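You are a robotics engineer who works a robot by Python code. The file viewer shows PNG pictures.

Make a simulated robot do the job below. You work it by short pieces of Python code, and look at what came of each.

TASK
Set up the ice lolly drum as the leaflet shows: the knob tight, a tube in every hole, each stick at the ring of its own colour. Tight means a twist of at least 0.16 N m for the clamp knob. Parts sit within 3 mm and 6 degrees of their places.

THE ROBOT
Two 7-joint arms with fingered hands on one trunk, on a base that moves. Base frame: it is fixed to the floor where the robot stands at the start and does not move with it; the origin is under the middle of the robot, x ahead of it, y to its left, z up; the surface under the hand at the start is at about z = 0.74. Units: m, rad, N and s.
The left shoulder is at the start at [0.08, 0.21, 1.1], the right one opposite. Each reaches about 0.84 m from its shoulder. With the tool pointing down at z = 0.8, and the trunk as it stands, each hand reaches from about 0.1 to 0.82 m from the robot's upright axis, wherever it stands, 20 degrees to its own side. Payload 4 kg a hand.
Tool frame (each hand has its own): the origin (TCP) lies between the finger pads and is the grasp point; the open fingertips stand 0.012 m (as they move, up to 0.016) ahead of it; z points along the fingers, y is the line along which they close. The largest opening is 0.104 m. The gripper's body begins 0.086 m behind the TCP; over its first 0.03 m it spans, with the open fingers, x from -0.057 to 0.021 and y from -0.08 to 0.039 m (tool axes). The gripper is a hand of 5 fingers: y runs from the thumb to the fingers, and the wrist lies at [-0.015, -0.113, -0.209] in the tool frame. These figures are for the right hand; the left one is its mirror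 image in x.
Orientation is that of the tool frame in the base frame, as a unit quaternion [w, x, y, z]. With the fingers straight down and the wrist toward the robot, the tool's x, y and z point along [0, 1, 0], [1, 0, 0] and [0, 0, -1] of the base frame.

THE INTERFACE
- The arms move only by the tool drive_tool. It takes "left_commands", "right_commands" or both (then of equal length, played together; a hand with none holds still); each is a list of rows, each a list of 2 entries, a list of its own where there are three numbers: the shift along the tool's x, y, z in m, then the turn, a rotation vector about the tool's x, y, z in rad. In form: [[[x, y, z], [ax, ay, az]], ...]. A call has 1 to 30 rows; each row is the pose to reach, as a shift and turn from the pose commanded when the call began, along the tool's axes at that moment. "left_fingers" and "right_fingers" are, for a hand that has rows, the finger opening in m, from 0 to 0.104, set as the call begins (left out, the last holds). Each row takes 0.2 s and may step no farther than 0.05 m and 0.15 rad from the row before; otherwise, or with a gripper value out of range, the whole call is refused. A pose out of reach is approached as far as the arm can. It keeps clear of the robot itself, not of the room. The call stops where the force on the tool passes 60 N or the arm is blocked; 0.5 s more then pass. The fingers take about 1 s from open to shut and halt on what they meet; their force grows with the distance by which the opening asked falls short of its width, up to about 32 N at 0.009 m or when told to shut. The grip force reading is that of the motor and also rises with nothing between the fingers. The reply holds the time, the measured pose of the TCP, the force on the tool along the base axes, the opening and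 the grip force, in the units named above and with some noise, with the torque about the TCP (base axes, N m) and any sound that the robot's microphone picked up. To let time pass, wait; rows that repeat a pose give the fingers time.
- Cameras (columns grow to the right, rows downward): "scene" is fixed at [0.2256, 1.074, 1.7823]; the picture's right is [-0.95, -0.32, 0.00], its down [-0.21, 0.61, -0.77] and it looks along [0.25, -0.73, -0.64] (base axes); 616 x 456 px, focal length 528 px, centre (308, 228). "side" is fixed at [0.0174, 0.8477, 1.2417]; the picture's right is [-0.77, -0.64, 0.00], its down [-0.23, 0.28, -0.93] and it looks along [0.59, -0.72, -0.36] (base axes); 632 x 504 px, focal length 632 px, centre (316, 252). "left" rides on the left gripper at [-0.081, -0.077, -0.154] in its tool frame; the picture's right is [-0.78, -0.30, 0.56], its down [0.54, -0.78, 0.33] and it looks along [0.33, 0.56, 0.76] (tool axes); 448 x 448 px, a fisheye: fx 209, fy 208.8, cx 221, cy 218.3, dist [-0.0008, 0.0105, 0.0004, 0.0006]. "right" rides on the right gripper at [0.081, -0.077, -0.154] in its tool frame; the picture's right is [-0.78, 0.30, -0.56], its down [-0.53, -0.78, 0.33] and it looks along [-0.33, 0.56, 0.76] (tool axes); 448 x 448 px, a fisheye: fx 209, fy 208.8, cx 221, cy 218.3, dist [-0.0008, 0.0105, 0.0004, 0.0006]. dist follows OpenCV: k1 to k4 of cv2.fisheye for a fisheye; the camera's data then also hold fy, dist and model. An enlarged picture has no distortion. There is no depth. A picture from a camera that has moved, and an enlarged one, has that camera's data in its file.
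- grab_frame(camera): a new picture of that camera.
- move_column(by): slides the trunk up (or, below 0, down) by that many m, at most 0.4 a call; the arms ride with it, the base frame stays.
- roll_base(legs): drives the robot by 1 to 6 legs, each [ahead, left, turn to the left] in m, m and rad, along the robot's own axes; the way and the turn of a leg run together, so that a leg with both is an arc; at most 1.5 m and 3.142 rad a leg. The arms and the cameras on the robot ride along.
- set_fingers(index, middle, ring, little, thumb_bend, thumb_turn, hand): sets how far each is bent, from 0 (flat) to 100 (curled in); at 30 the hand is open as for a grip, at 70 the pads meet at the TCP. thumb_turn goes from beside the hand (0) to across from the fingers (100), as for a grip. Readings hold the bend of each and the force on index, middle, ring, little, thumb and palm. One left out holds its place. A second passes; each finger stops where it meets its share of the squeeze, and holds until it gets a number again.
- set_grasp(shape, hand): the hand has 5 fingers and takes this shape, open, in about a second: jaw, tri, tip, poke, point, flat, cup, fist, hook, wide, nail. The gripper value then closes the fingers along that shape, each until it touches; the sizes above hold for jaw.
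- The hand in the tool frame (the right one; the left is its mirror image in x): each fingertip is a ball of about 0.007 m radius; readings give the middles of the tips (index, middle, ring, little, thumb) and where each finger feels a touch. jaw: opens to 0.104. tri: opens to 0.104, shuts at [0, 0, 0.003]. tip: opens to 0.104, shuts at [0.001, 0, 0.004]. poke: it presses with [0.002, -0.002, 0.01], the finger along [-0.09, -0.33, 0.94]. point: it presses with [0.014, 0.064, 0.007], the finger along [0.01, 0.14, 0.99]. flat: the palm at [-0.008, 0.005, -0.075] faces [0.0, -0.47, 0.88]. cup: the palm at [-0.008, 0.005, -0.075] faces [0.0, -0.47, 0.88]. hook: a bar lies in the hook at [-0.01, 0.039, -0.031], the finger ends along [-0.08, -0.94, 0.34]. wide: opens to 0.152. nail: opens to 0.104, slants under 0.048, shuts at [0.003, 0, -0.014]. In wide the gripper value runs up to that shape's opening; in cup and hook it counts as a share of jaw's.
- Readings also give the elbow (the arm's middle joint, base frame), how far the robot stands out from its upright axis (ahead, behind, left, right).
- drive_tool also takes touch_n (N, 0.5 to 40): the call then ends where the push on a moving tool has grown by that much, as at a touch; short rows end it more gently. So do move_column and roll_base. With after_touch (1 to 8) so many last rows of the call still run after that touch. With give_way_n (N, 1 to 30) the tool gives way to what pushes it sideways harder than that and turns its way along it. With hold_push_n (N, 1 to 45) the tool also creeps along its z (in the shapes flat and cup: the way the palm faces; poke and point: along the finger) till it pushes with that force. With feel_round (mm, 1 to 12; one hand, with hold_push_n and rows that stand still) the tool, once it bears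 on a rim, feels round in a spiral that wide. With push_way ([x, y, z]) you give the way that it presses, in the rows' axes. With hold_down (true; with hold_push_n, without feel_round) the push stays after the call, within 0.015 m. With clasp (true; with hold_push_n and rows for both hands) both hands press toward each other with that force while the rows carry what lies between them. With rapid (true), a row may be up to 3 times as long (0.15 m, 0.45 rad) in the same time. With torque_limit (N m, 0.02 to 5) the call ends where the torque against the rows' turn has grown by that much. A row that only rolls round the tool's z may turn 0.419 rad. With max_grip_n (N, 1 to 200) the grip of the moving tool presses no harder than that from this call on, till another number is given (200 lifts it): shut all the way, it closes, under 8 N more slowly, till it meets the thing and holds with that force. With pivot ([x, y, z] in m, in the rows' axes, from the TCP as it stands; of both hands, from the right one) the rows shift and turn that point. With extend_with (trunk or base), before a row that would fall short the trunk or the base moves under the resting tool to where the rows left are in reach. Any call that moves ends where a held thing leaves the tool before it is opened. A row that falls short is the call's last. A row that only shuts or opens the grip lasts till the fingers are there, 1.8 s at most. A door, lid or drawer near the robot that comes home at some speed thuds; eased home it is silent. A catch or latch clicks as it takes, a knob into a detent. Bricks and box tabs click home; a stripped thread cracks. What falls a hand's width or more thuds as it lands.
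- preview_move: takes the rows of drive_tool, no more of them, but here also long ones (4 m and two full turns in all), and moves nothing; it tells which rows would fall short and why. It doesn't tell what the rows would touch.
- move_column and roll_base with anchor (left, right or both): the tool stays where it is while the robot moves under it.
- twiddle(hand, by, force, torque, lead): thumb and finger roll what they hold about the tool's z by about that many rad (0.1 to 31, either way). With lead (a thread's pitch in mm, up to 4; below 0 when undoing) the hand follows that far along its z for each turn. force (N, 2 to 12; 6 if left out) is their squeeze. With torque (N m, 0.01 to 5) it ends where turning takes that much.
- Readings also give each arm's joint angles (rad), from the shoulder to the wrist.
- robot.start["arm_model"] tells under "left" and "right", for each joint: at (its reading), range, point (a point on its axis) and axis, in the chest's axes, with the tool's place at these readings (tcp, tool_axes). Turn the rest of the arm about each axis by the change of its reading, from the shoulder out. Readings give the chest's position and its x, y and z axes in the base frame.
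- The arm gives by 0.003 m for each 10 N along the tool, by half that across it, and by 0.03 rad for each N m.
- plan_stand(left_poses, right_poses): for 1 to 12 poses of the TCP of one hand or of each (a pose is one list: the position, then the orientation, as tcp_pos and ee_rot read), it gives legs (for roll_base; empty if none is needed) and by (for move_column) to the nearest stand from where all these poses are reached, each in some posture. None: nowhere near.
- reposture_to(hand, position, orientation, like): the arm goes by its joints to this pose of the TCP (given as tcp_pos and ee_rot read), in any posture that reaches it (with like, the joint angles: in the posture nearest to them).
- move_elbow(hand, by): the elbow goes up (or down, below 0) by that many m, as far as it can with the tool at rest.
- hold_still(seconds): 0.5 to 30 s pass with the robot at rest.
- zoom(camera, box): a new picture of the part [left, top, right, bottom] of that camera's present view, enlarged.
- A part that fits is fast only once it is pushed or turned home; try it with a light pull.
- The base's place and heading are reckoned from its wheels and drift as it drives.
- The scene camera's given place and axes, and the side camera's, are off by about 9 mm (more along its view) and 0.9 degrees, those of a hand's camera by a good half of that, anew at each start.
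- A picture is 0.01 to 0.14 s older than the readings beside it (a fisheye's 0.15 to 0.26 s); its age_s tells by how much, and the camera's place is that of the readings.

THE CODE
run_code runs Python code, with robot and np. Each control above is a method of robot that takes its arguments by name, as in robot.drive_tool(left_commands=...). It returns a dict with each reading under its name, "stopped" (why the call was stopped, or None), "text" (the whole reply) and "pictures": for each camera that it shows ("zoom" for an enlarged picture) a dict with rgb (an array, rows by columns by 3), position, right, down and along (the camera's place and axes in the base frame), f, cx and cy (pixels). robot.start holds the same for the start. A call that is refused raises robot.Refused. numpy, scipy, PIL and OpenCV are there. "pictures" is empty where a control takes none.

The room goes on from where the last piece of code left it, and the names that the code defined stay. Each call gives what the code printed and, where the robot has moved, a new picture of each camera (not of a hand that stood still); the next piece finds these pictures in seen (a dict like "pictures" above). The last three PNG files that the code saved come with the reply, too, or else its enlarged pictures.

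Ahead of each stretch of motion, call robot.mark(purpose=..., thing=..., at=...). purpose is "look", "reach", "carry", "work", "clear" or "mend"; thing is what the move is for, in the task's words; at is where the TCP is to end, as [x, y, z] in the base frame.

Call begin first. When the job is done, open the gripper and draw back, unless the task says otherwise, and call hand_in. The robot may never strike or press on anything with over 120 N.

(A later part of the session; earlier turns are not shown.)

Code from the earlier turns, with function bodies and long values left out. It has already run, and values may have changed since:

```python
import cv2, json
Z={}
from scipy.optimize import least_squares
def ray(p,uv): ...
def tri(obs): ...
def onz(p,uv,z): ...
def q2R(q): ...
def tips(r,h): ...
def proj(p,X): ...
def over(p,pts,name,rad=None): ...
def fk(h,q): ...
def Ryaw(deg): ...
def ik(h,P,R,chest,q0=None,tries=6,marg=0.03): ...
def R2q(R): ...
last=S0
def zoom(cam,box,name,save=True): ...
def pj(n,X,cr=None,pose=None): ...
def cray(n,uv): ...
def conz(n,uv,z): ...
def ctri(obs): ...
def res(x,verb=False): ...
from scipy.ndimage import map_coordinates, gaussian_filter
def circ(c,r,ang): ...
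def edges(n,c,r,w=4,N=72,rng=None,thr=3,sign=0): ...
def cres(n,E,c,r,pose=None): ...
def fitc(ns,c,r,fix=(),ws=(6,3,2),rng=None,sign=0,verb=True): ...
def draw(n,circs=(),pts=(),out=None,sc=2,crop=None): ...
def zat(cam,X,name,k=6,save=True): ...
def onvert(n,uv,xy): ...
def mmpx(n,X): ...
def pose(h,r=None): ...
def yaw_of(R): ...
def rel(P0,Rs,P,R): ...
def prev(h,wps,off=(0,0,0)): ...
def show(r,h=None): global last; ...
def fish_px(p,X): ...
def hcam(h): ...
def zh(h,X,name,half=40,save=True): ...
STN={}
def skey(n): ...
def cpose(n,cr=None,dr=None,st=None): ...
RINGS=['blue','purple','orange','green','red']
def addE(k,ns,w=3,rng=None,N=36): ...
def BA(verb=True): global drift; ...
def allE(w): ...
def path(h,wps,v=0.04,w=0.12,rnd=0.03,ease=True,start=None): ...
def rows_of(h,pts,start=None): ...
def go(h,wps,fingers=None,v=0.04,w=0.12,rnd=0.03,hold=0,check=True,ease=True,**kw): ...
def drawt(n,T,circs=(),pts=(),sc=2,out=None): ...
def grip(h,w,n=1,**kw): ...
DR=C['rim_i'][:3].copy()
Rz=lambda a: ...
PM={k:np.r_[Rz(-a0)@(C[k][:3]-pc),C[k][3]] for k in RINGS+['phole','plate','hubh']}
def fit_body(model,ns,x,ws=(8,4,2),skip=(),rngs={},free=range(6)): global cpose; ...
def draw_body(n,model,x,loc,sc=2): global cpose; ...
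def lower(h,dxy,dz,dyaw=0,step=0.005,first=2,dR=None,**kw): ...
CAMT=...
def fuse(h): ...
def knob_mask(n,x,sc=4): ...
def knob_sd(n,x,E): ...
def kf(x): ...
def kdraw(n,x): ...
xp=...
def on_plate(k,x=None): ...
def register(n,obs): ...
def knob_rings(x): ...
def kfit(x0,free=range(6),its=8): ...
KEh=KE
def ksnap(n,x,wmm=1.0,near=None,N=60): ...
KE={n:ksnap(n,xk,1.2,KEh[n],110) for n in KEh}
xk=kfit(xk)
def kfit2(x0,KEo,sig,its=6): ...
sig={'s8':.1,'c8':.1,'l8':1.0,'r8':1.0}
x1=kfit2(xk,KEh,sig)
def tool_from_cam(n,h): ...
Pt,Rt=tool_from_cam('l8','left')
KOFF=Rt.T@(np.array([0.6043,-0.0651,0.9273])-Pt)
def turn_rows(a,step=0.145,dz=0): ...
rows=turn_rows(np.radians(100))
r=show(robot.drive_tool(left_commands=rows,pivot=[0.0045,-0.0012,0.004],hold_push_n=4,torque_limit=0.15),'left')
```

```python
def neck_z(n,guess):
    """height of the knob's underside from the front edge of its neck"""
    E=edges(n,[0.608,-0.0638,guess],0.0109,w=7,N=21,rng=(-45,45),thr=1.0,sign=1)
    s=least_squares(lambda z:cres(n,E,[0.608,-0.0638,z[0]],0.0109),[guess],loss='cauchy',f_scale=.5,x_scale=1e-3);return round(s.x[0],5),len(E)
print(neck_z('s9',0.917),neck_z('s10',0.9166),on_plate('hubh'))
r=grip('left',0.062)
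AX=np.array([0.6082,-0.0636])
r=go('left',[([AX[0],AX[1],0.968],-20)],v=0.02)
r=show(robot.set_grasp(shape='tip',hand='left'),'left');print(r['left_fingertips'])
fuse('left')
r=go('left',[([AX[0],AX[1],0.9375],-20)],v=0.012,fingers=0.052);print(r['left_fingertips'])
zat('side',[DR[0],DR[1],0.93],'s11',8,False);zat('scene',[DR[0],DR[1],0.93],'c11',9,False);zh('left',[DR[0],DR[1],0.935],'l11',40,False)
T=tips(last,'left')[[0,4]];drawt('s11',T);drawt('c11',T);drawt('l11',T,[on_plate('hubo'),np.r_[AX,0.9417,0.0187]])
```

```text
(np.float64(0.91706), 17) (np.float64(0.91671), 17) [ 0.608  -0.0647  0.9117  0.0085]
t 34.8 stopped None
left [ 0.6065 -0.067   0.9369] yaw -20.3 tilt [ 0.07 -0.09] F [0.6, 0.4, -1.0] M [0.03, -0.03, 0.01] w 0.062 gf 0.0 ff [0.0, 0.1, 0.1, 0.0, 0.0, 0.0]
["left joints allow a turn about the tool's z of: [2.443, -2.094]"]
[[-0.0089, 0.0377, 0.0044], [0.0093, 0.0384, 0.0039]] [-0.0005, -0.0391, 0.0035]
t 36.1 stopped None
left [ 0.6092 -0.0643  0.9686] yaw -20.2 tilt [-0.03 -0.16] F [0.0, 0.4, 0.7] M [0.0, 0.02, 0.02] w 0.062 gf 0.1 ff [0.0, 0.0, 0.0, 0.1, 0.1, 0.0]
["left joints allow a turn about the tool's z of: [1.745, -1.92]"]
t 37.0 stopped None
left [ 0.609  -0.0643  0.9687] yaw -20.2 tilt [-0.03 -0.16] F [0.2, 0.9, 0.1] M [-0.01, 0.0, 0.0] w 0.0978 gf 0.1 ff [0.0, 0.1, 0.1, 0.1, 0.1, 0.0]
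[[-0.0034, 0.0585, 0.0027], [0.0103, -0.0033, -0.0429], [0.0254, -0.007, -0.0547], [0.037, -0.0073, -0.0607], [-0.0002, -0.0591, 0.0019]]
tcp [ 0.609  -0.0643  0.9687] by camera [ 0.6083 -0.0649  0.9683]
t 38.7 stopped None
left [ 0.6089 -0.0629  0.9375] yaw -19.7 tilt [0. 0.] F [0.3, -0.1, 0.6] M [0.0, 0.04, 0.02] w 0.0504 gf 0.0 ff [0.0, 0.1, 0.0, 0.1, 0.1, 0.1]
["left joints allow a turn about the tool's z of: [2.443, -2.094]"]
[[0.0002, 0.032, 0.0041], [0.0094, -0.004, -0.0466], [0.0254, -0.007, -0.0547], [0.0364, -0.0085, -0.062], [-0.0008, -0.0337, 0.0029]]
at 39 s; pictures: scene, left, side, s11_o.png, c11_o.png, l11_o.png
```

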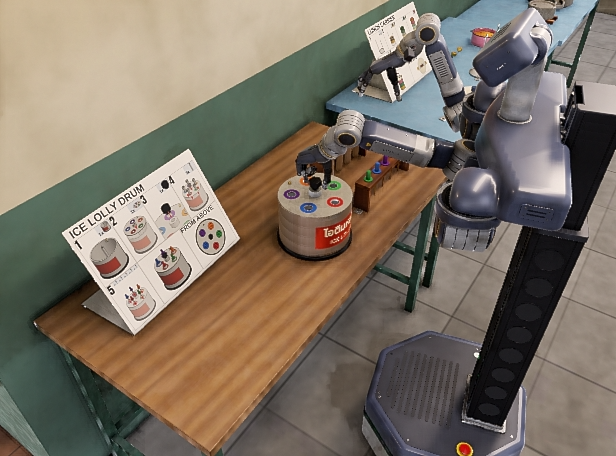

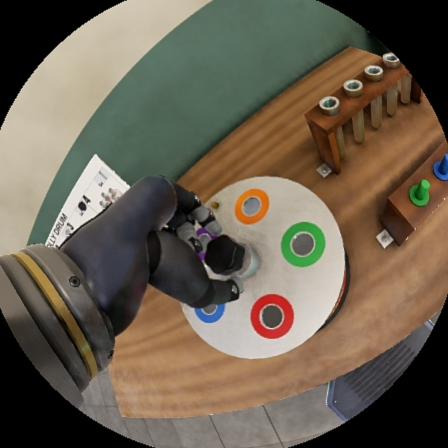

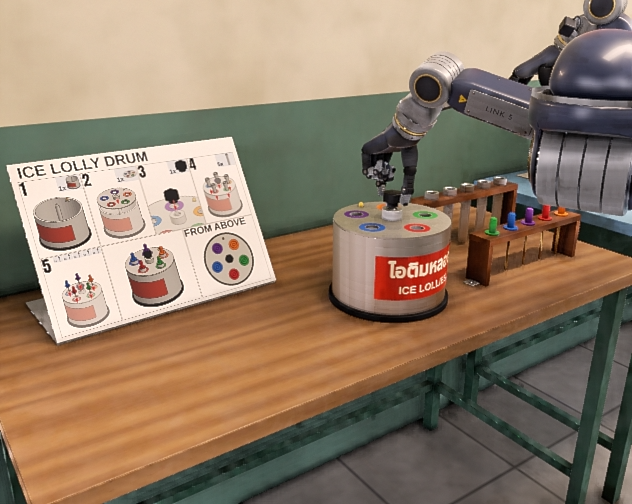

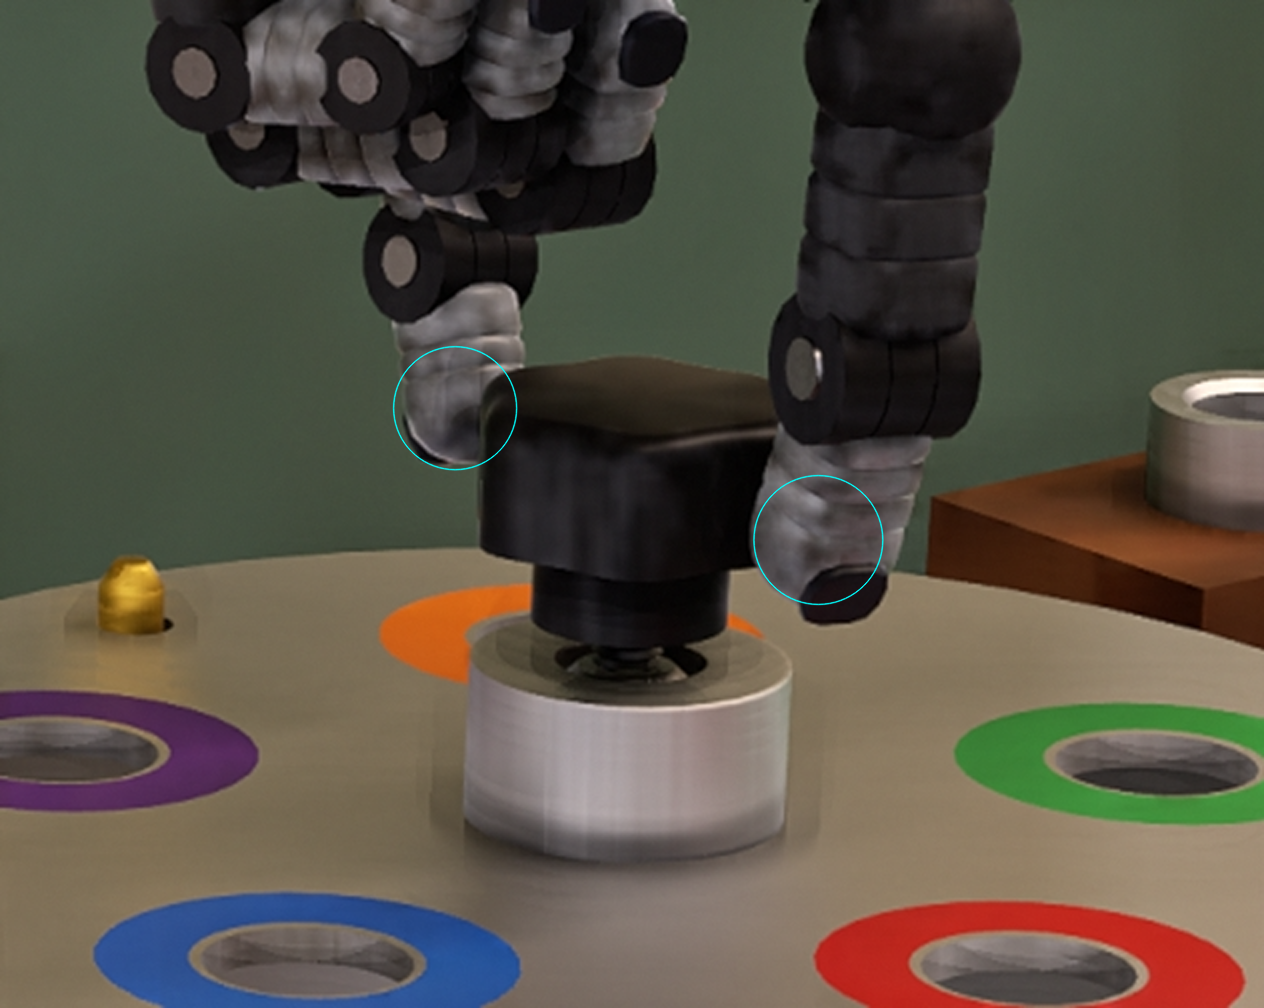

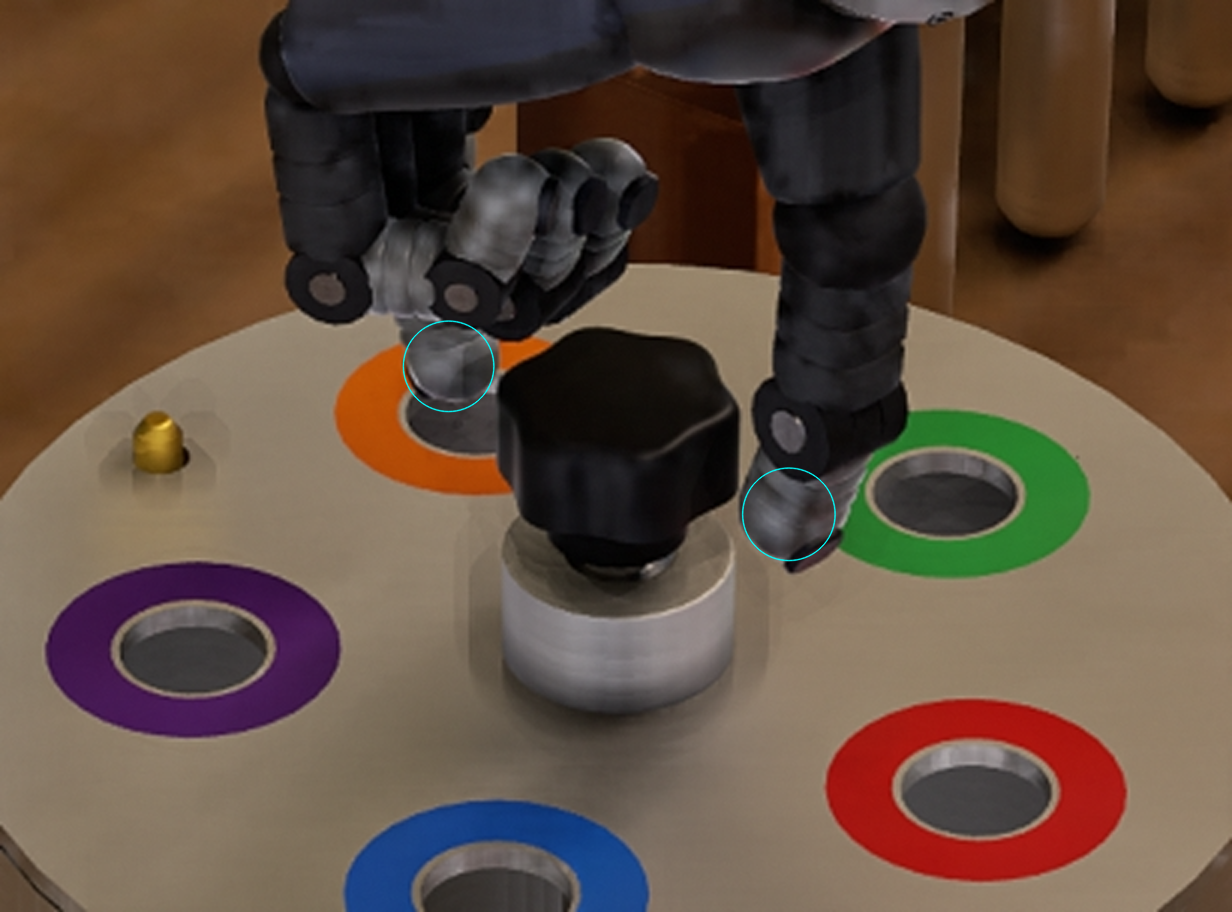

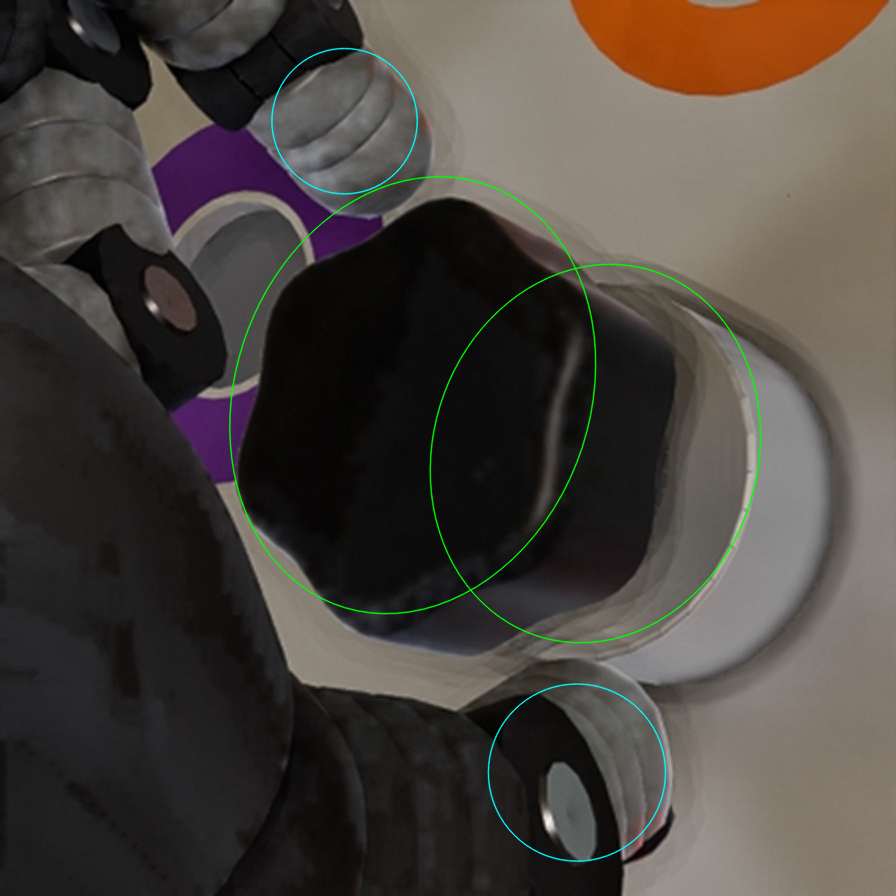

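```python
def gapnow(name,guess):
    zat('side',[DR[0],DR[1],0.93],name,8,False);best=None
    print('knob underside',[neck_z(name,g) for g in guess]);draw(name)
r=show(robot.twiddle(hand='left',by=6.3,force=6,torque=0.1,lead=1.25),'left');print(r['left_fingertips'])
gapnow('s12',[0.9162,0.9155])
```

```text
t 63.9 stopped None
left [ 0.6083 -0.0631  0.937 ] yaw -19.7 tilt [0. 0.] F [0.0, 0.3, -0.4] M [-0.02, 0.0, -0.01] w 0.0415 gf 0.0 ff [0.0, 0.1, 0.1, 0.0, 0.0, 0.0]
['fingers rolled: 6.266', 'strokes: 11']
[[0.0003, 0.0274, 0.0045], [0.0098, -0.003, -0.0511], [0.0249, -0.0056, -0.0594], [0.0376, -0.0067, -0.065], [-0.001, -0.0291, 0.0039]]
knob underside [(np.float64(0.91489), 17), (np.float64(0.91489), 15)]
at 64 s; pictures: scene, left, side, s12_o.png
```

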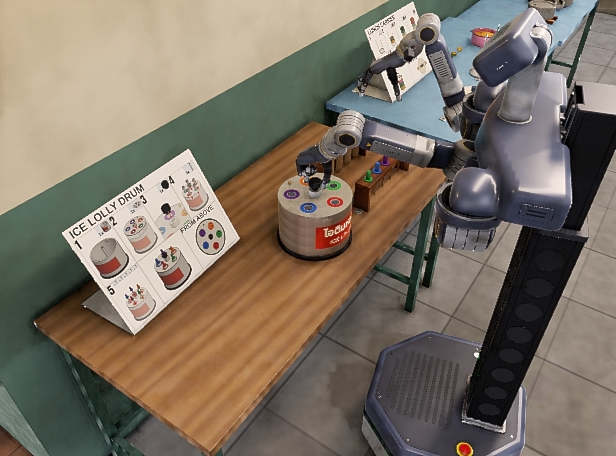

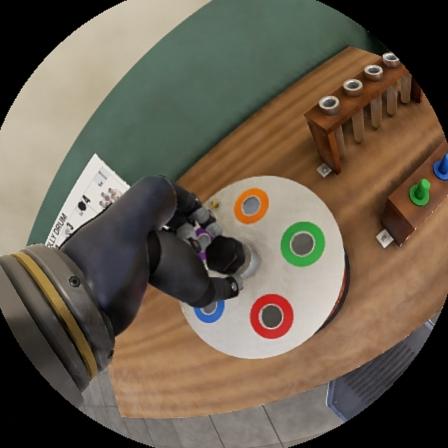

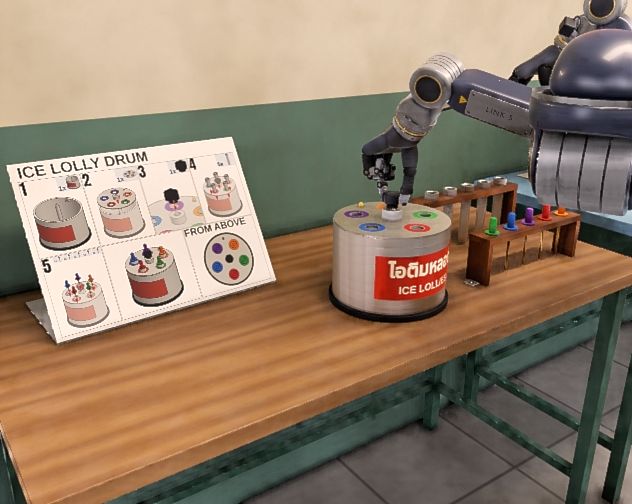

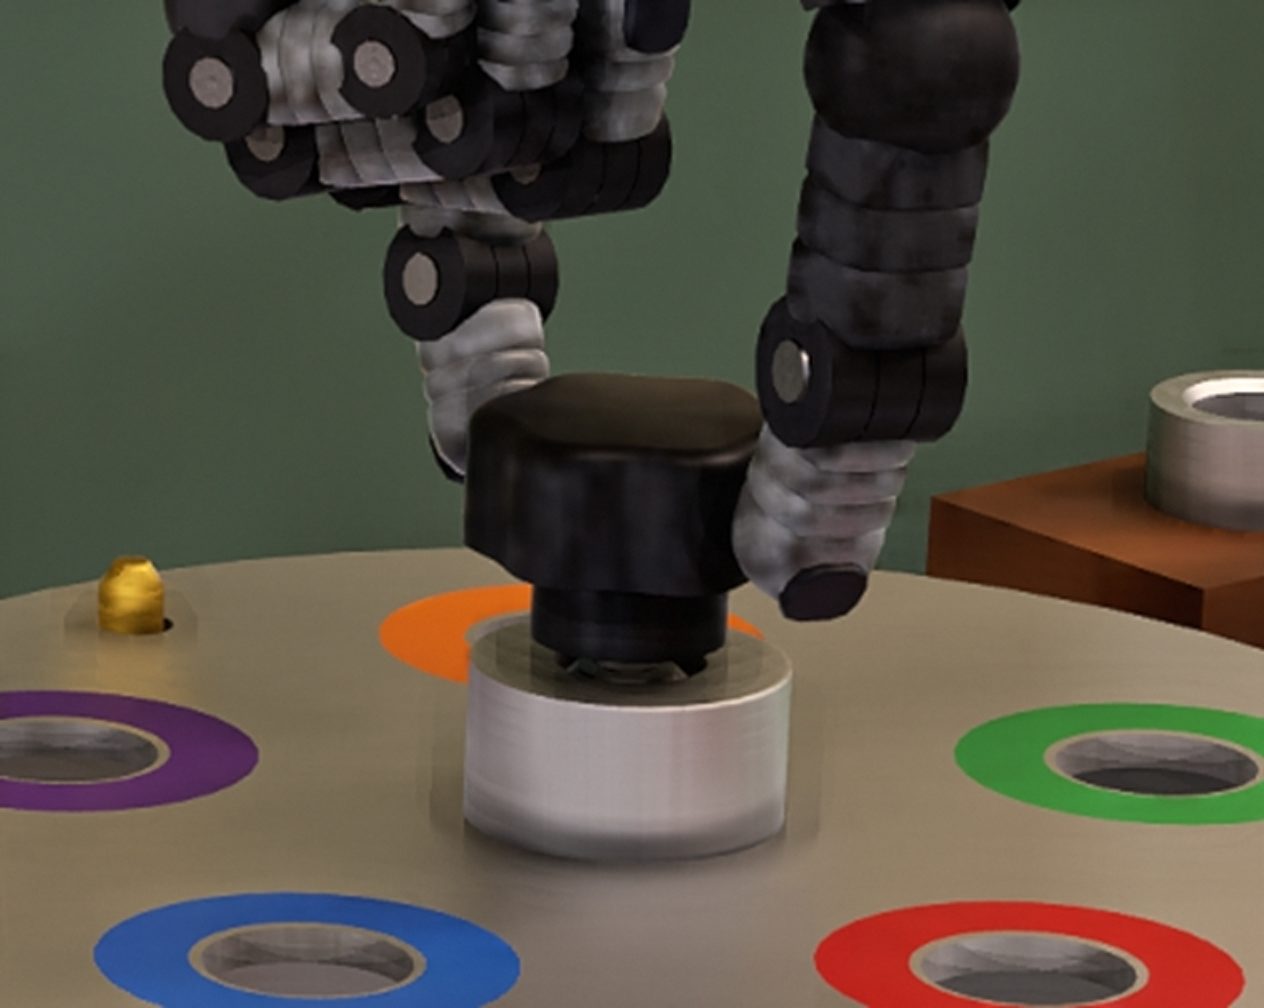

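```python
r=show(robot.twiddle(hand='left',by=16,force=6,torque=0.24,lead=1.7),'left');print(r['left_fingertips'])
gapnow('s13',[0.9125,0.9117])
```

```text
t 155.5 stopped the grip shut on nothing
left [ 0.5831 -0.0733  0.9385] yaw -32.7 tilt [-0.04 -0.41] F [-1.2, -2.5, -0.2] M [0.02, -0.03, -0.07] w 0.0023 gf 0.0 ff [1.8, 0.0, 0.1, 0.1, 0.0, 0.1]
['fingers rolled: 15.656', 'strokes: 27', 'stopped: the grip shut on nothing']
[[-0.0006, 0.0121, 0.0037], [0.0091, -0.0037, -0.0472], [0.0249, -0.0073, -0.0561], [0.0351, -0.0081, -0.0614], [0.0, -0.004, 0.0032]]
knob underside [(np.float64(0.91169), 19), (np.float64(0.91169), 5)]
at 156 s; pictures: scene, left, side, s13_o.png
```

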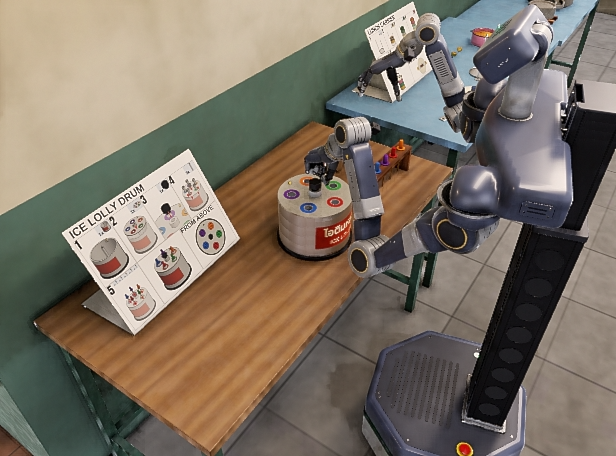

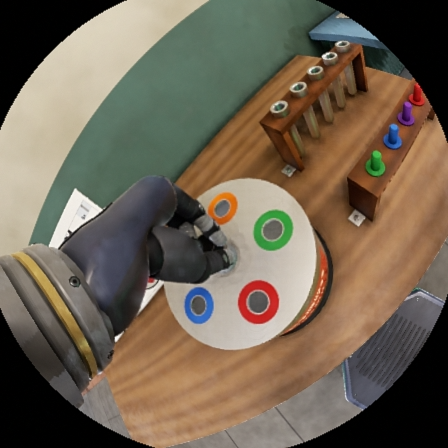

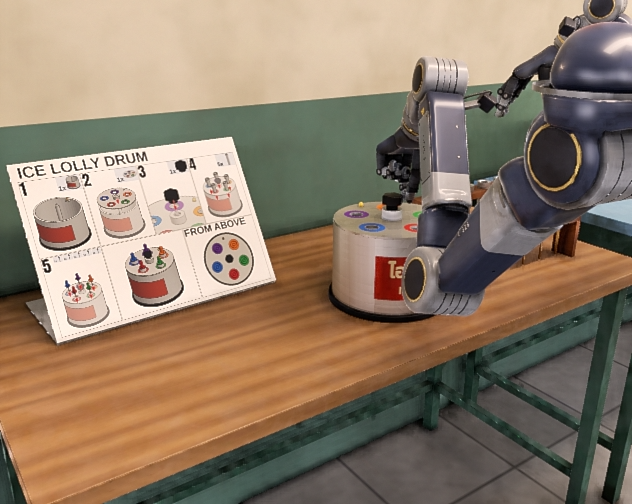

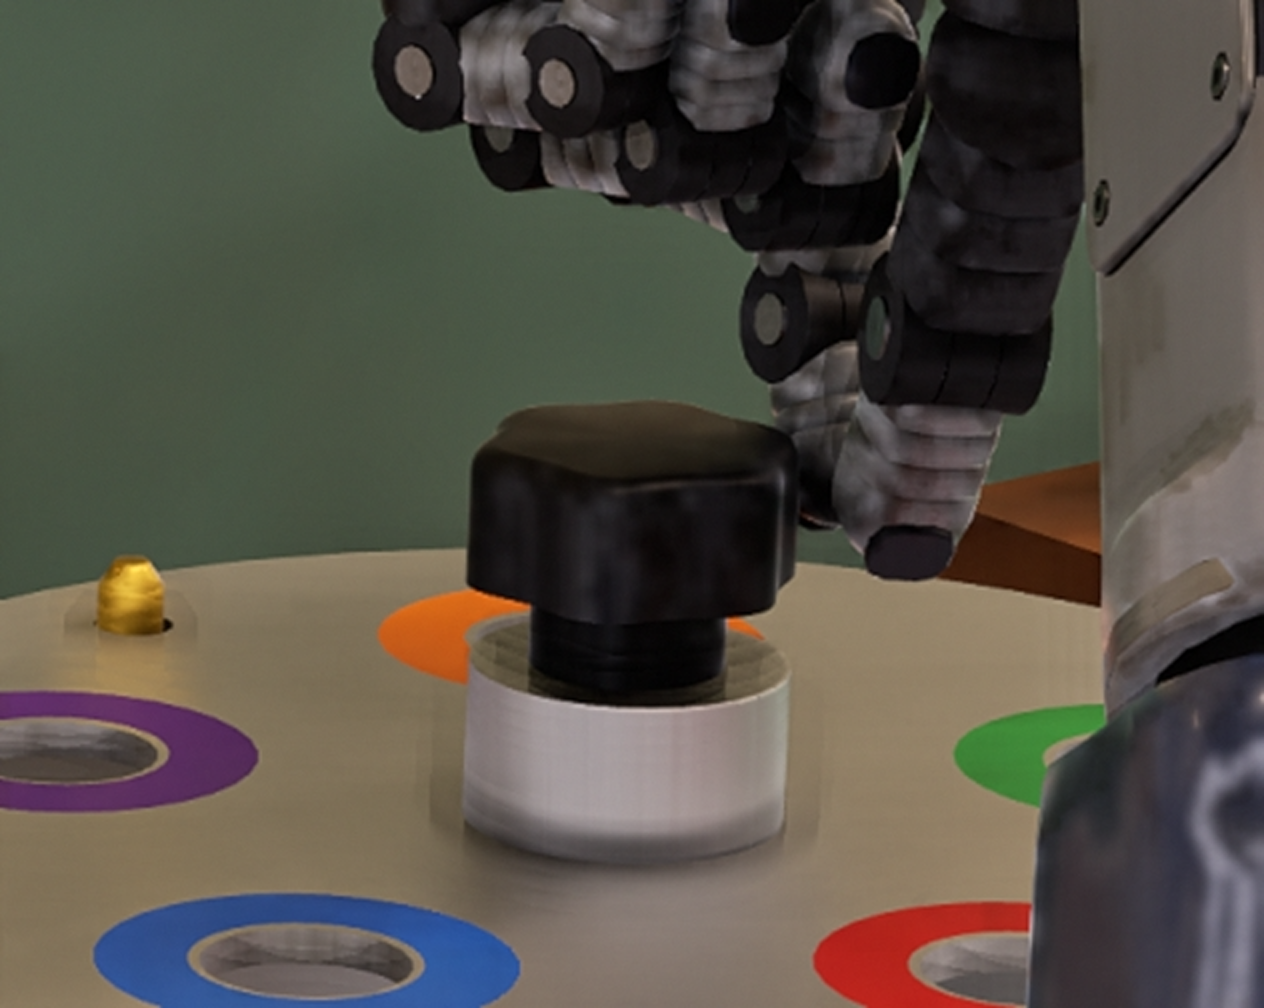

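```python
print(r['text'])
zat('scene',[DR[0],DR[1],0.90],'c13',5,False)
xq,loc=fit_body({k:PM[k] for k in RINGS},['c13','s13'],xp,ws=(4,2),skip=[('orange','s13'),('orange','c13'),('green','s13')],free=[0,1,2,5])
draw_body('c13',PM,xq,loc)
zoom('side',[330,180,560,360],'s13b');zoom('scene',[270,110,470,290],'c13b')
```

```text
t: 155.5
left_tcp_pos: [0.5831, -0.0733, 0.9385]
left_ee_rot: [0.003, 0.878, 0.48, -0.002]
left_contact_force: [-1.2, -2.5, -0.2]
left_mean force: [-1.64, -4.67, 0.58]
left_moment: [0.02, -0.03, -0.07]
left_gripper_width: 0.0023
left_gripper_force: 0.0
left_shape: tip
left_bend: [65.0, 93.0, 95.0, 96.0, 70.0, 100.0]
left_finger forces: [1.8, 0.0, 0.1, 0.1, 0.0, 0.1]
left_fingertips: [[-0.0006, 0.0121, 0.0037], [0.0091, -0.0037, -0.0472], [0.0249, -0.0073, -0.0561], [0.0351, -0.0081, -0.0614], [0.0, -0.004, 0.0032]]
left_touch: [[0.0048, 0.0145, 0.004], -, -, -, -]
left_joint angles: [-0.407, 0.817, -0.272, 1.737, 0.154, -1.873, 0.194]
left_elbow: [0.3909, 0.1321, 0.8971]
right_tcp_pos: [0.5194, -0.4079, 1.0471]
right_ee_rot: [-0.001, 0.708, 0.706, 0.0]
right_contact_force: [0.1, 0.6, -0.3]
right_mean force: [0.02, -0.3, 0.11]
right_moment: [0.01, 0.02, 0.01]
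right_gripper_width: 0.1036
right_gripper_force: 0.0
right_shape: jaw
right_bend: [30.0, 30.0, 30.0, 30.0, 30.0, 97.0]
right_finger forces: [0.1, 0.0, 0.0, 0.0, 0.0, 0.0]
right_fingertips: [[0.0061, 0.0573, 0.0035], [-0.0105, 0.0588, 0.0038], [-0.0278, 0.0598, -0.0005], [-0.0426, 0.0576, -0.0191], [0.0, -0.0587, 0.0023]]
right_joint angles: [1.288, 1.218, -0.538, 1.868, 1.203, -1.995, 0.141]
right_elbow: [0.2705, -0.4778, 0.9938]
trunk travel left (down, up): [-0.489, 0.351]
robot x, y, heading: [0.1259, -0.0004, -0.0]
stands out: [0.513, 0.27, 0.293, 0.545]
chest position: [0.1256, -0.0041, 1.1134]
chest axes: [[1.0, 0.0002, -0.0022], [-0.0002, 1.0, 0.0021], [0.0022, -0.0021, 1.0]]
fingers rolled: 15.656
strokes: 27
stopped: the grip shut on nothing
[ 0.6081 -0.0646  0.8938] [  0.     0.   -15.32] {'blu/c13': 0.2, 'pur/c13': 0.2, 'gre/c13': 0.1, 'red/c13': 0.1, 'blu/s13': 0.1, 'pur/s13': 0.2, 'red/s13': 0.2}
at 156 s; pictures: c13_o.png, s13b.png, c13b.png
```

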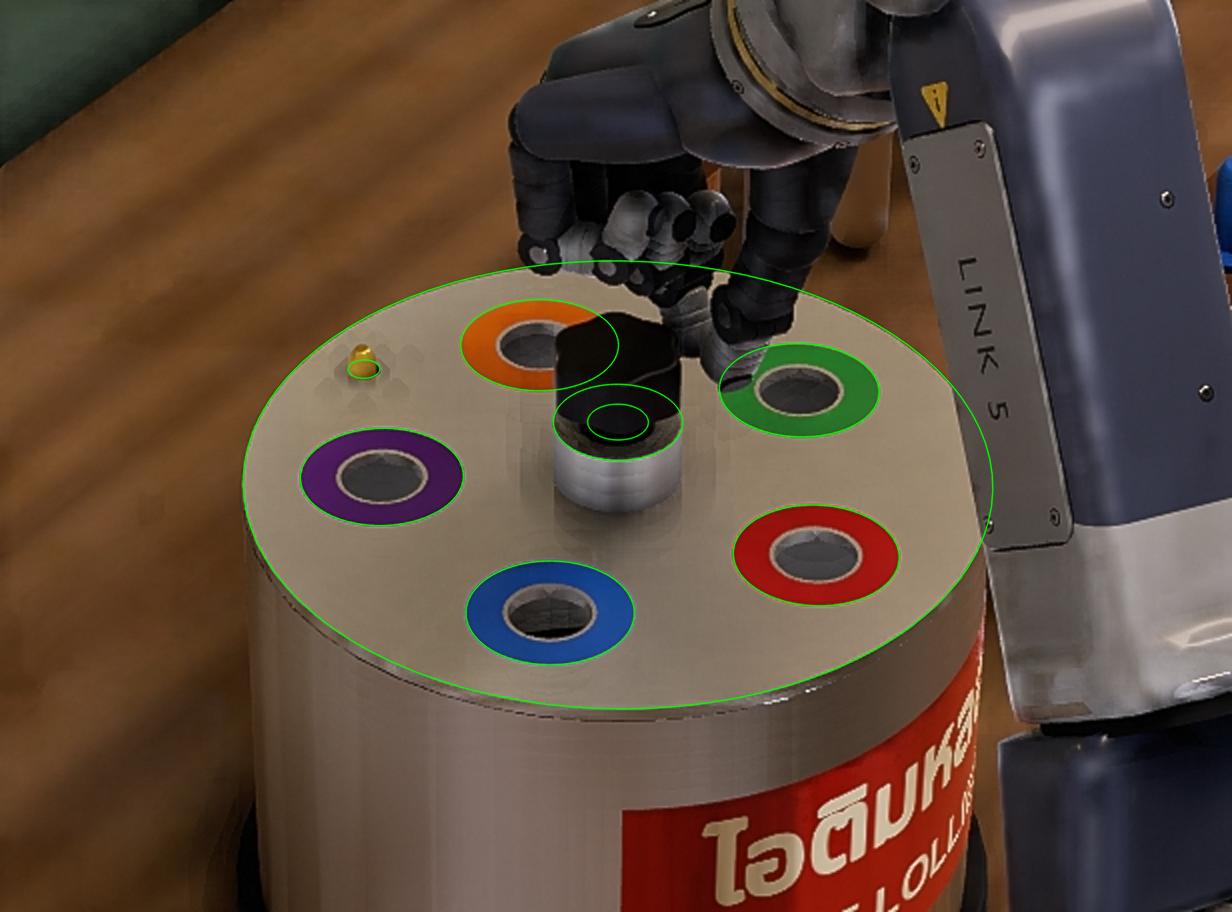

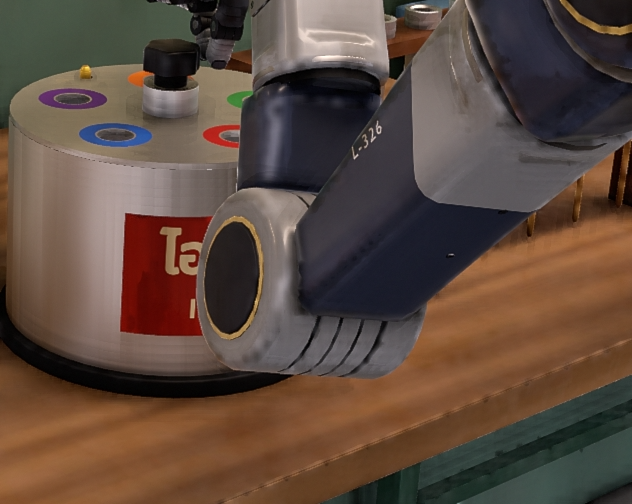

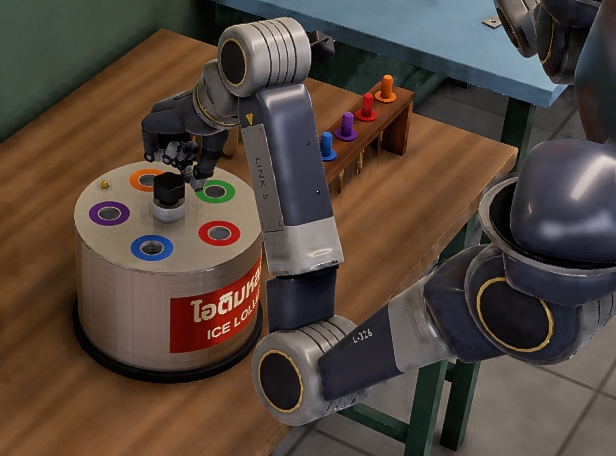

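```python
def knob_angle(ns,z=0.9117):
    global KE
    sc=[]
    for a in np.arange(0,60,2.):
        x=np.r_[0.608,-0.0638,z,0,0,np.radians(a)];s=0
        for n in ns:
            m=knob_mask(n,x,1);c=max(cv2.findContours(m,cv2.RETR_EXTERNAL,cv2.CHAIN_APPROX_NONE)[0],key=len)[:,0]
            g=gaussian_filter(np.log(Z[n]['rgb'].astype(float).sum(2)+30),1.0);G=np.hypot(*np.gradient(g));s+=G[c[:,1],c[:,0]].mean()
        sc.append(s)
    sc=np.array(sc);j=sc.argmax();a=2*(j+0.5*(sc[j-1]-sc[(j+1)%30])/(sc[j-1]-2*sc[j]+sc[(j+1)%30]));return a
ka=knob_angle(['s13','c13']);print('lobes at',ka);kdraw('s13',np.r_[0.608,-0.0638,0.9117,0,0,np.radians(ka)])
val=min([ka+30-60*k for k in range(-1,4)],key=lambda v:abs(v+15));print('valley yaw',val)
P,R=pose('left')
robot.mark(purpose='mend',thing='clamp knob: grip it anew after the pinch slipped off',at=[float(AX[0]),float(AX[1]),0.933])
r=go('left',[(P+[-0.002,-0.002,0.022],-32),([AX[0],AX[1],0.968],val)],v=0.018,w=0.1,rnd=0.005)
r=show(robot.set_grasp(shape='tri',hand='left'),'left');fuse('left')
r=go('left',[([AX[0],AX[1],0.933],val)],v=0.012,fingers=0.052);print(r['left_fingertips'],r['left_elbow'],r['left_joint angles'])
zat('side',[DR[0],DR[1],0.93],'s14',8,False);zat('scene',[DR[0],DR[1],0.93],'c14',9,False);zh('left',[DR[0],DR[1],0.93],'l14',40,False)
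T=tips(last,'left')[[0,1,4]];drawt('c14',T);drawt('l14',T,[on_plate('hubo'),np.r_[AX,0.9367,0.0187]])
```

```text
lobes at 50.48050518231772
valley yaw -39.51949481768227
t 156.8 stopped None
left [ 0.6083 -0.0619  0.9682] yaw -39.2 tilt [-0.46 -0.09] F [0.1, -0.3, -0.2] M [0.01, -0.03, -0.03] w 0.0002 gf 15.0 ff [0.1, 0.0, 0.0, 0.1, 0.0, 0.0]
["left joints allow a turn about the tool's z of: [2.094, -2.269]"]
t 157.7 stopped None
left [ 0.6083 -0.0618  0.9679] yaw -39.2 tilt [-0.36 -0.04] F [0.6, -0.2, 0.7] M [0.0, 0.03, 0.02] w 0.0945 gf 0.0 ff [0.0, 0.1, 0.1, 0.0, 0.0, 0.1]
tcp [ 0.6083 -0.0618  0.9679] by camera [ 0.6071 -0.0628  0.9675]
t 159.2 stopped None
left [ 0.6091 -0.0634  0.9336] yaw -39.7 tilt [0.16 0.2 ] F [0.1, 0.0, 0.0] M [0.02, 0.02, 0.0] w 0.0516 gf 0.0 ff [0.0, 0.0, 0.0, 0.0, 0.0, 0.0]
["left joints allow a turn about the tool's z of: [2.094, -2.443]"]
[[-0.0091, 0.0327, 0.0039], [0.0093, 0.0318, 0.0041], [0.0251, -0.0071, -0.056], [0.0357, -0.0086, -0.0622], [-0.0001, -0.0329, 0.0031]] [0.4026, 0.1422, 0.8992] [-0.347, 0.836, -0.239, 1.653, 0.255, -1.808, 0.023]
at 159 s; pictures: scene, left, side, s13_o.png, c14_o.png, l14_o.png
```

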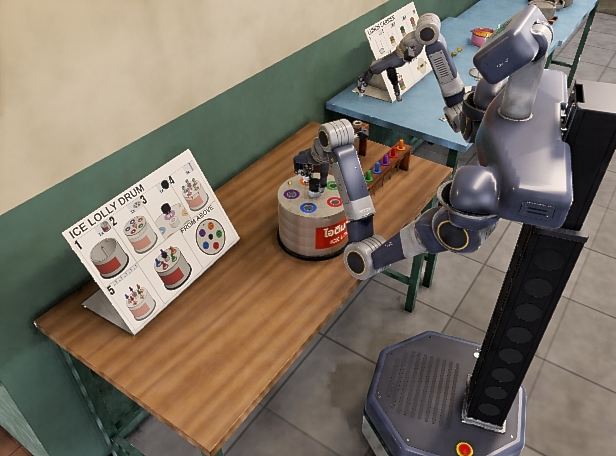

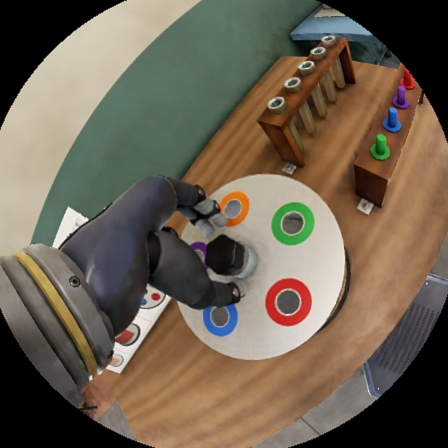

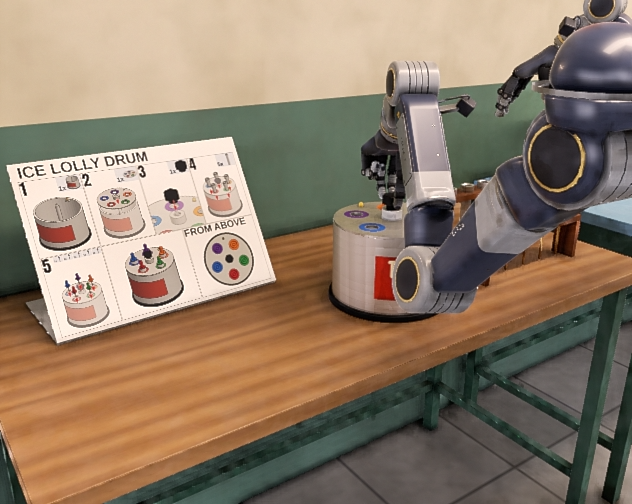

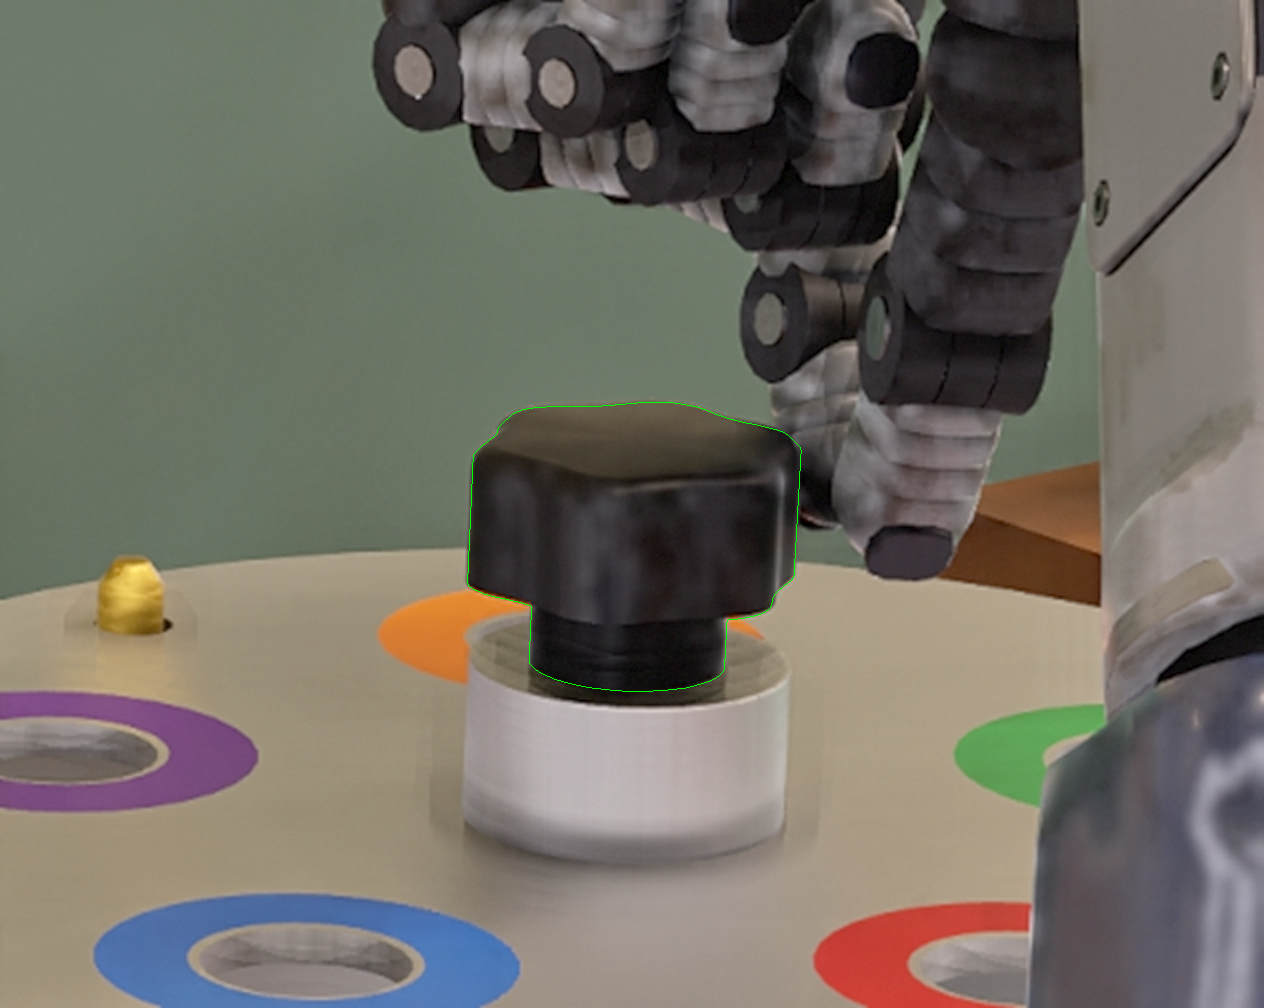

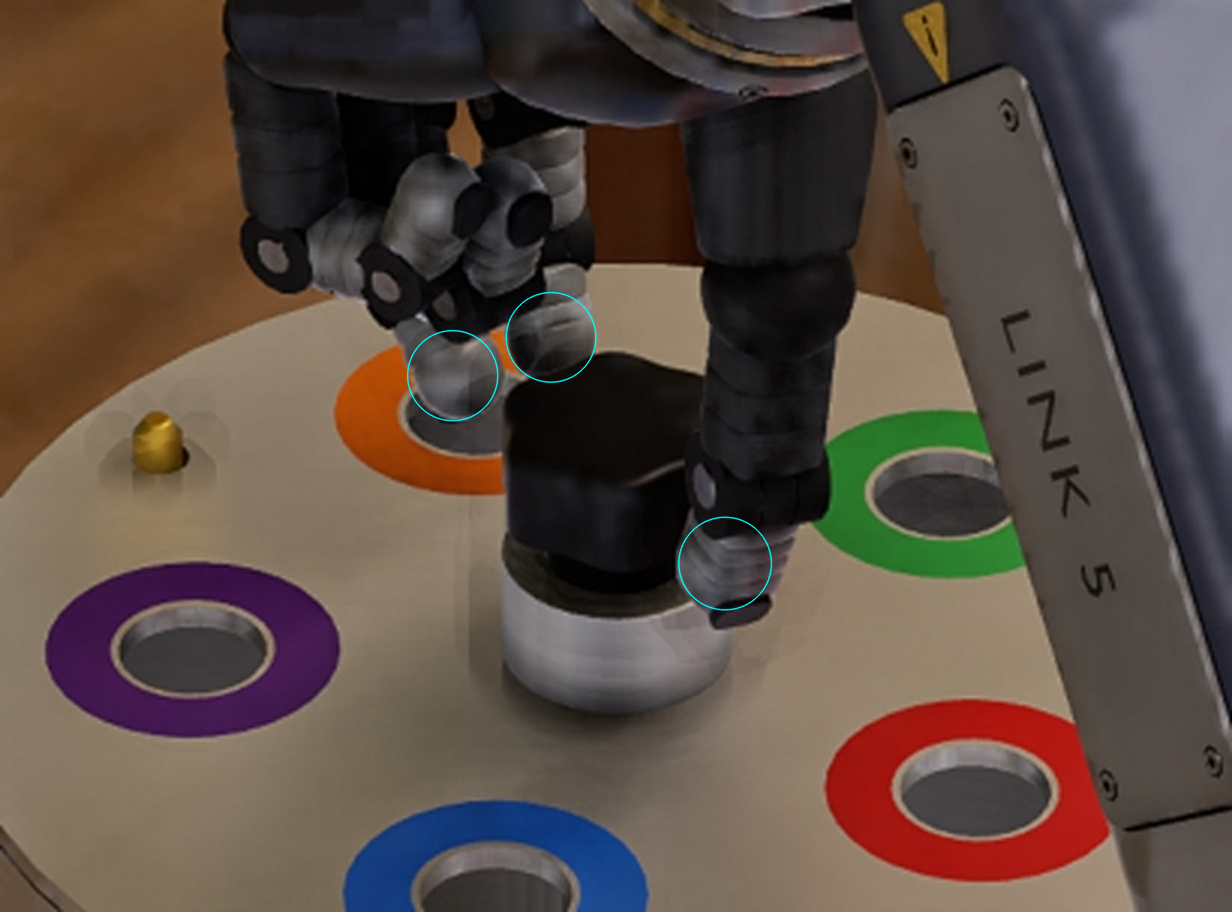

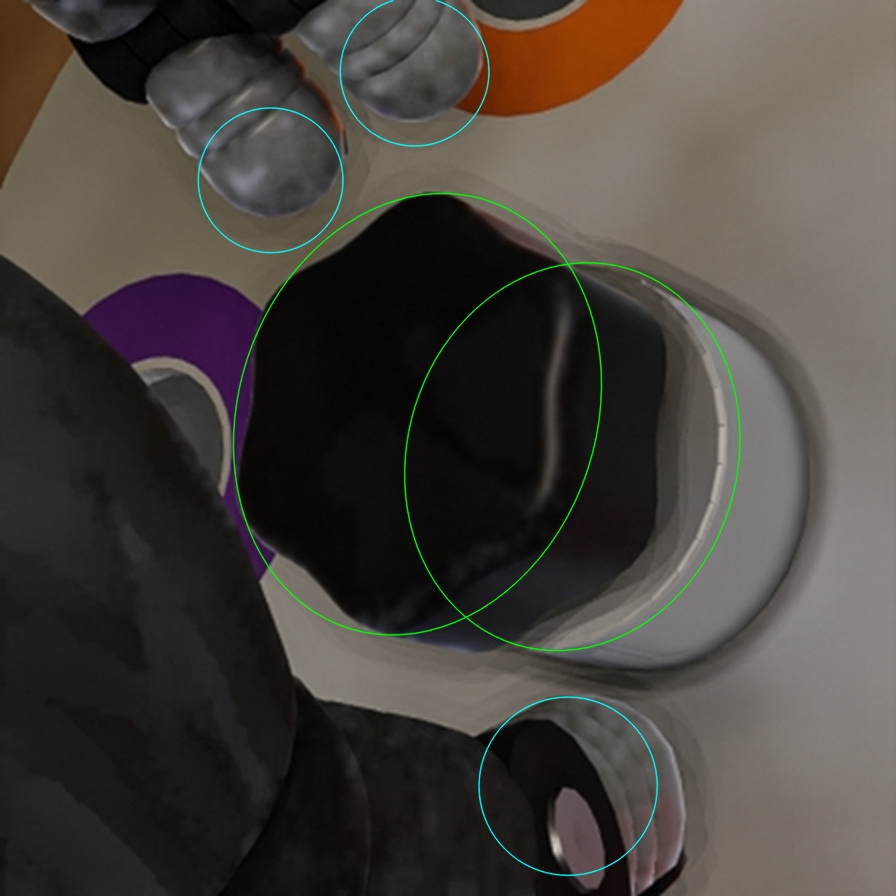

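```python
robot.mark(purpose='work',thing='clamp knob: tighten it',at=[float(AX[0]),float(AX[1]),0.933])
r=grip('left',0.0,n=4,max_grip_n=25);print(r['left_touch'],r.get('left_mean force'))
rows=turn_rows(0.7,step=0.025)
print(robot.preview_move(left_commands=rows)['text'][:60])
r=show(robot.drive_tool(left_commands=rows,torque_limit=0.24),'left');print(r['left_touch'],r['left_fingertips'],r['left_elbow'])
zat('side',[DR[0],DR[1],0.93],'s15',8,False);zat('scene',[DR[0],DR[1],0.93],'c15',9,False);zh('left',[DR[0],DR[1],0.93],'l15',40,False)
draw('c15');draw('l15')
```

```text
t 161.3 stopped None
left [ 0.6087 -0.0634  0.934 ] yaw -39.7 tilt [0.01 0.26] F [0.1, 0.4, -0.1] M [0.03, 0.03, 0.02] w 0.0272 gf 25.4 ff [10.2, 9.9, 0.1, 0.1, 22.2, 0.1]
["left joints allow a turn about the tool's z of: [2.094, -2.443]"]
[[-0.0101, 0.0201, 0.0041], [0.0088, 0.019, 0.0028]] [0.0004, -0.0225, 0.0033]
[[-0.0077, 0.0163, 0.004], [0.0081, 0.0159, 0.0035], None, None, [0.0008, -0.0193, 0.0027]] [-0.26, 0.09, 0.16]
every row is in reach
left fingertips at the last pose, as n
t 164.6 stopped stopped in row 9 (left hand): the torque grew by the amount asked; the commanded pose is now the measured one
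left [ 0.608  -0.0637  0.9337] yaw -49.5 tilt [0.14 0.29] F [0.2, 1.2, 0.1] M [0.02, -0.04, 0.28] w 0.027 gf 25.1 ff [11.4, 14.5, 0.1, 0.2, 24.5, 0.0]
["left joints allow a turn about the tool's z of: [1.92, -2.618]", 'stopped in row 9 (left hand): the torque grew by the amount asked; the commanded pose is now the measured one']
[[-0.0083, 0.0158, 0.0036], [0.0071, 0.0158, 0.0069], None, None, [-0.001, -0.019, 0.0032]] [[-0.0098, 0.0196, 0.0046], [0.0091, 0.0207, 0.0038], [0.025, -0.0047, -0.0653], [0.0373, -0.0057, -0.07], [-0.0012, -0.0235, 0.0033]] [0.4053, 0.1474, 0.9016]
at 165 s; pictures: scene, left, side, c15_o.png, l15_o.png
```

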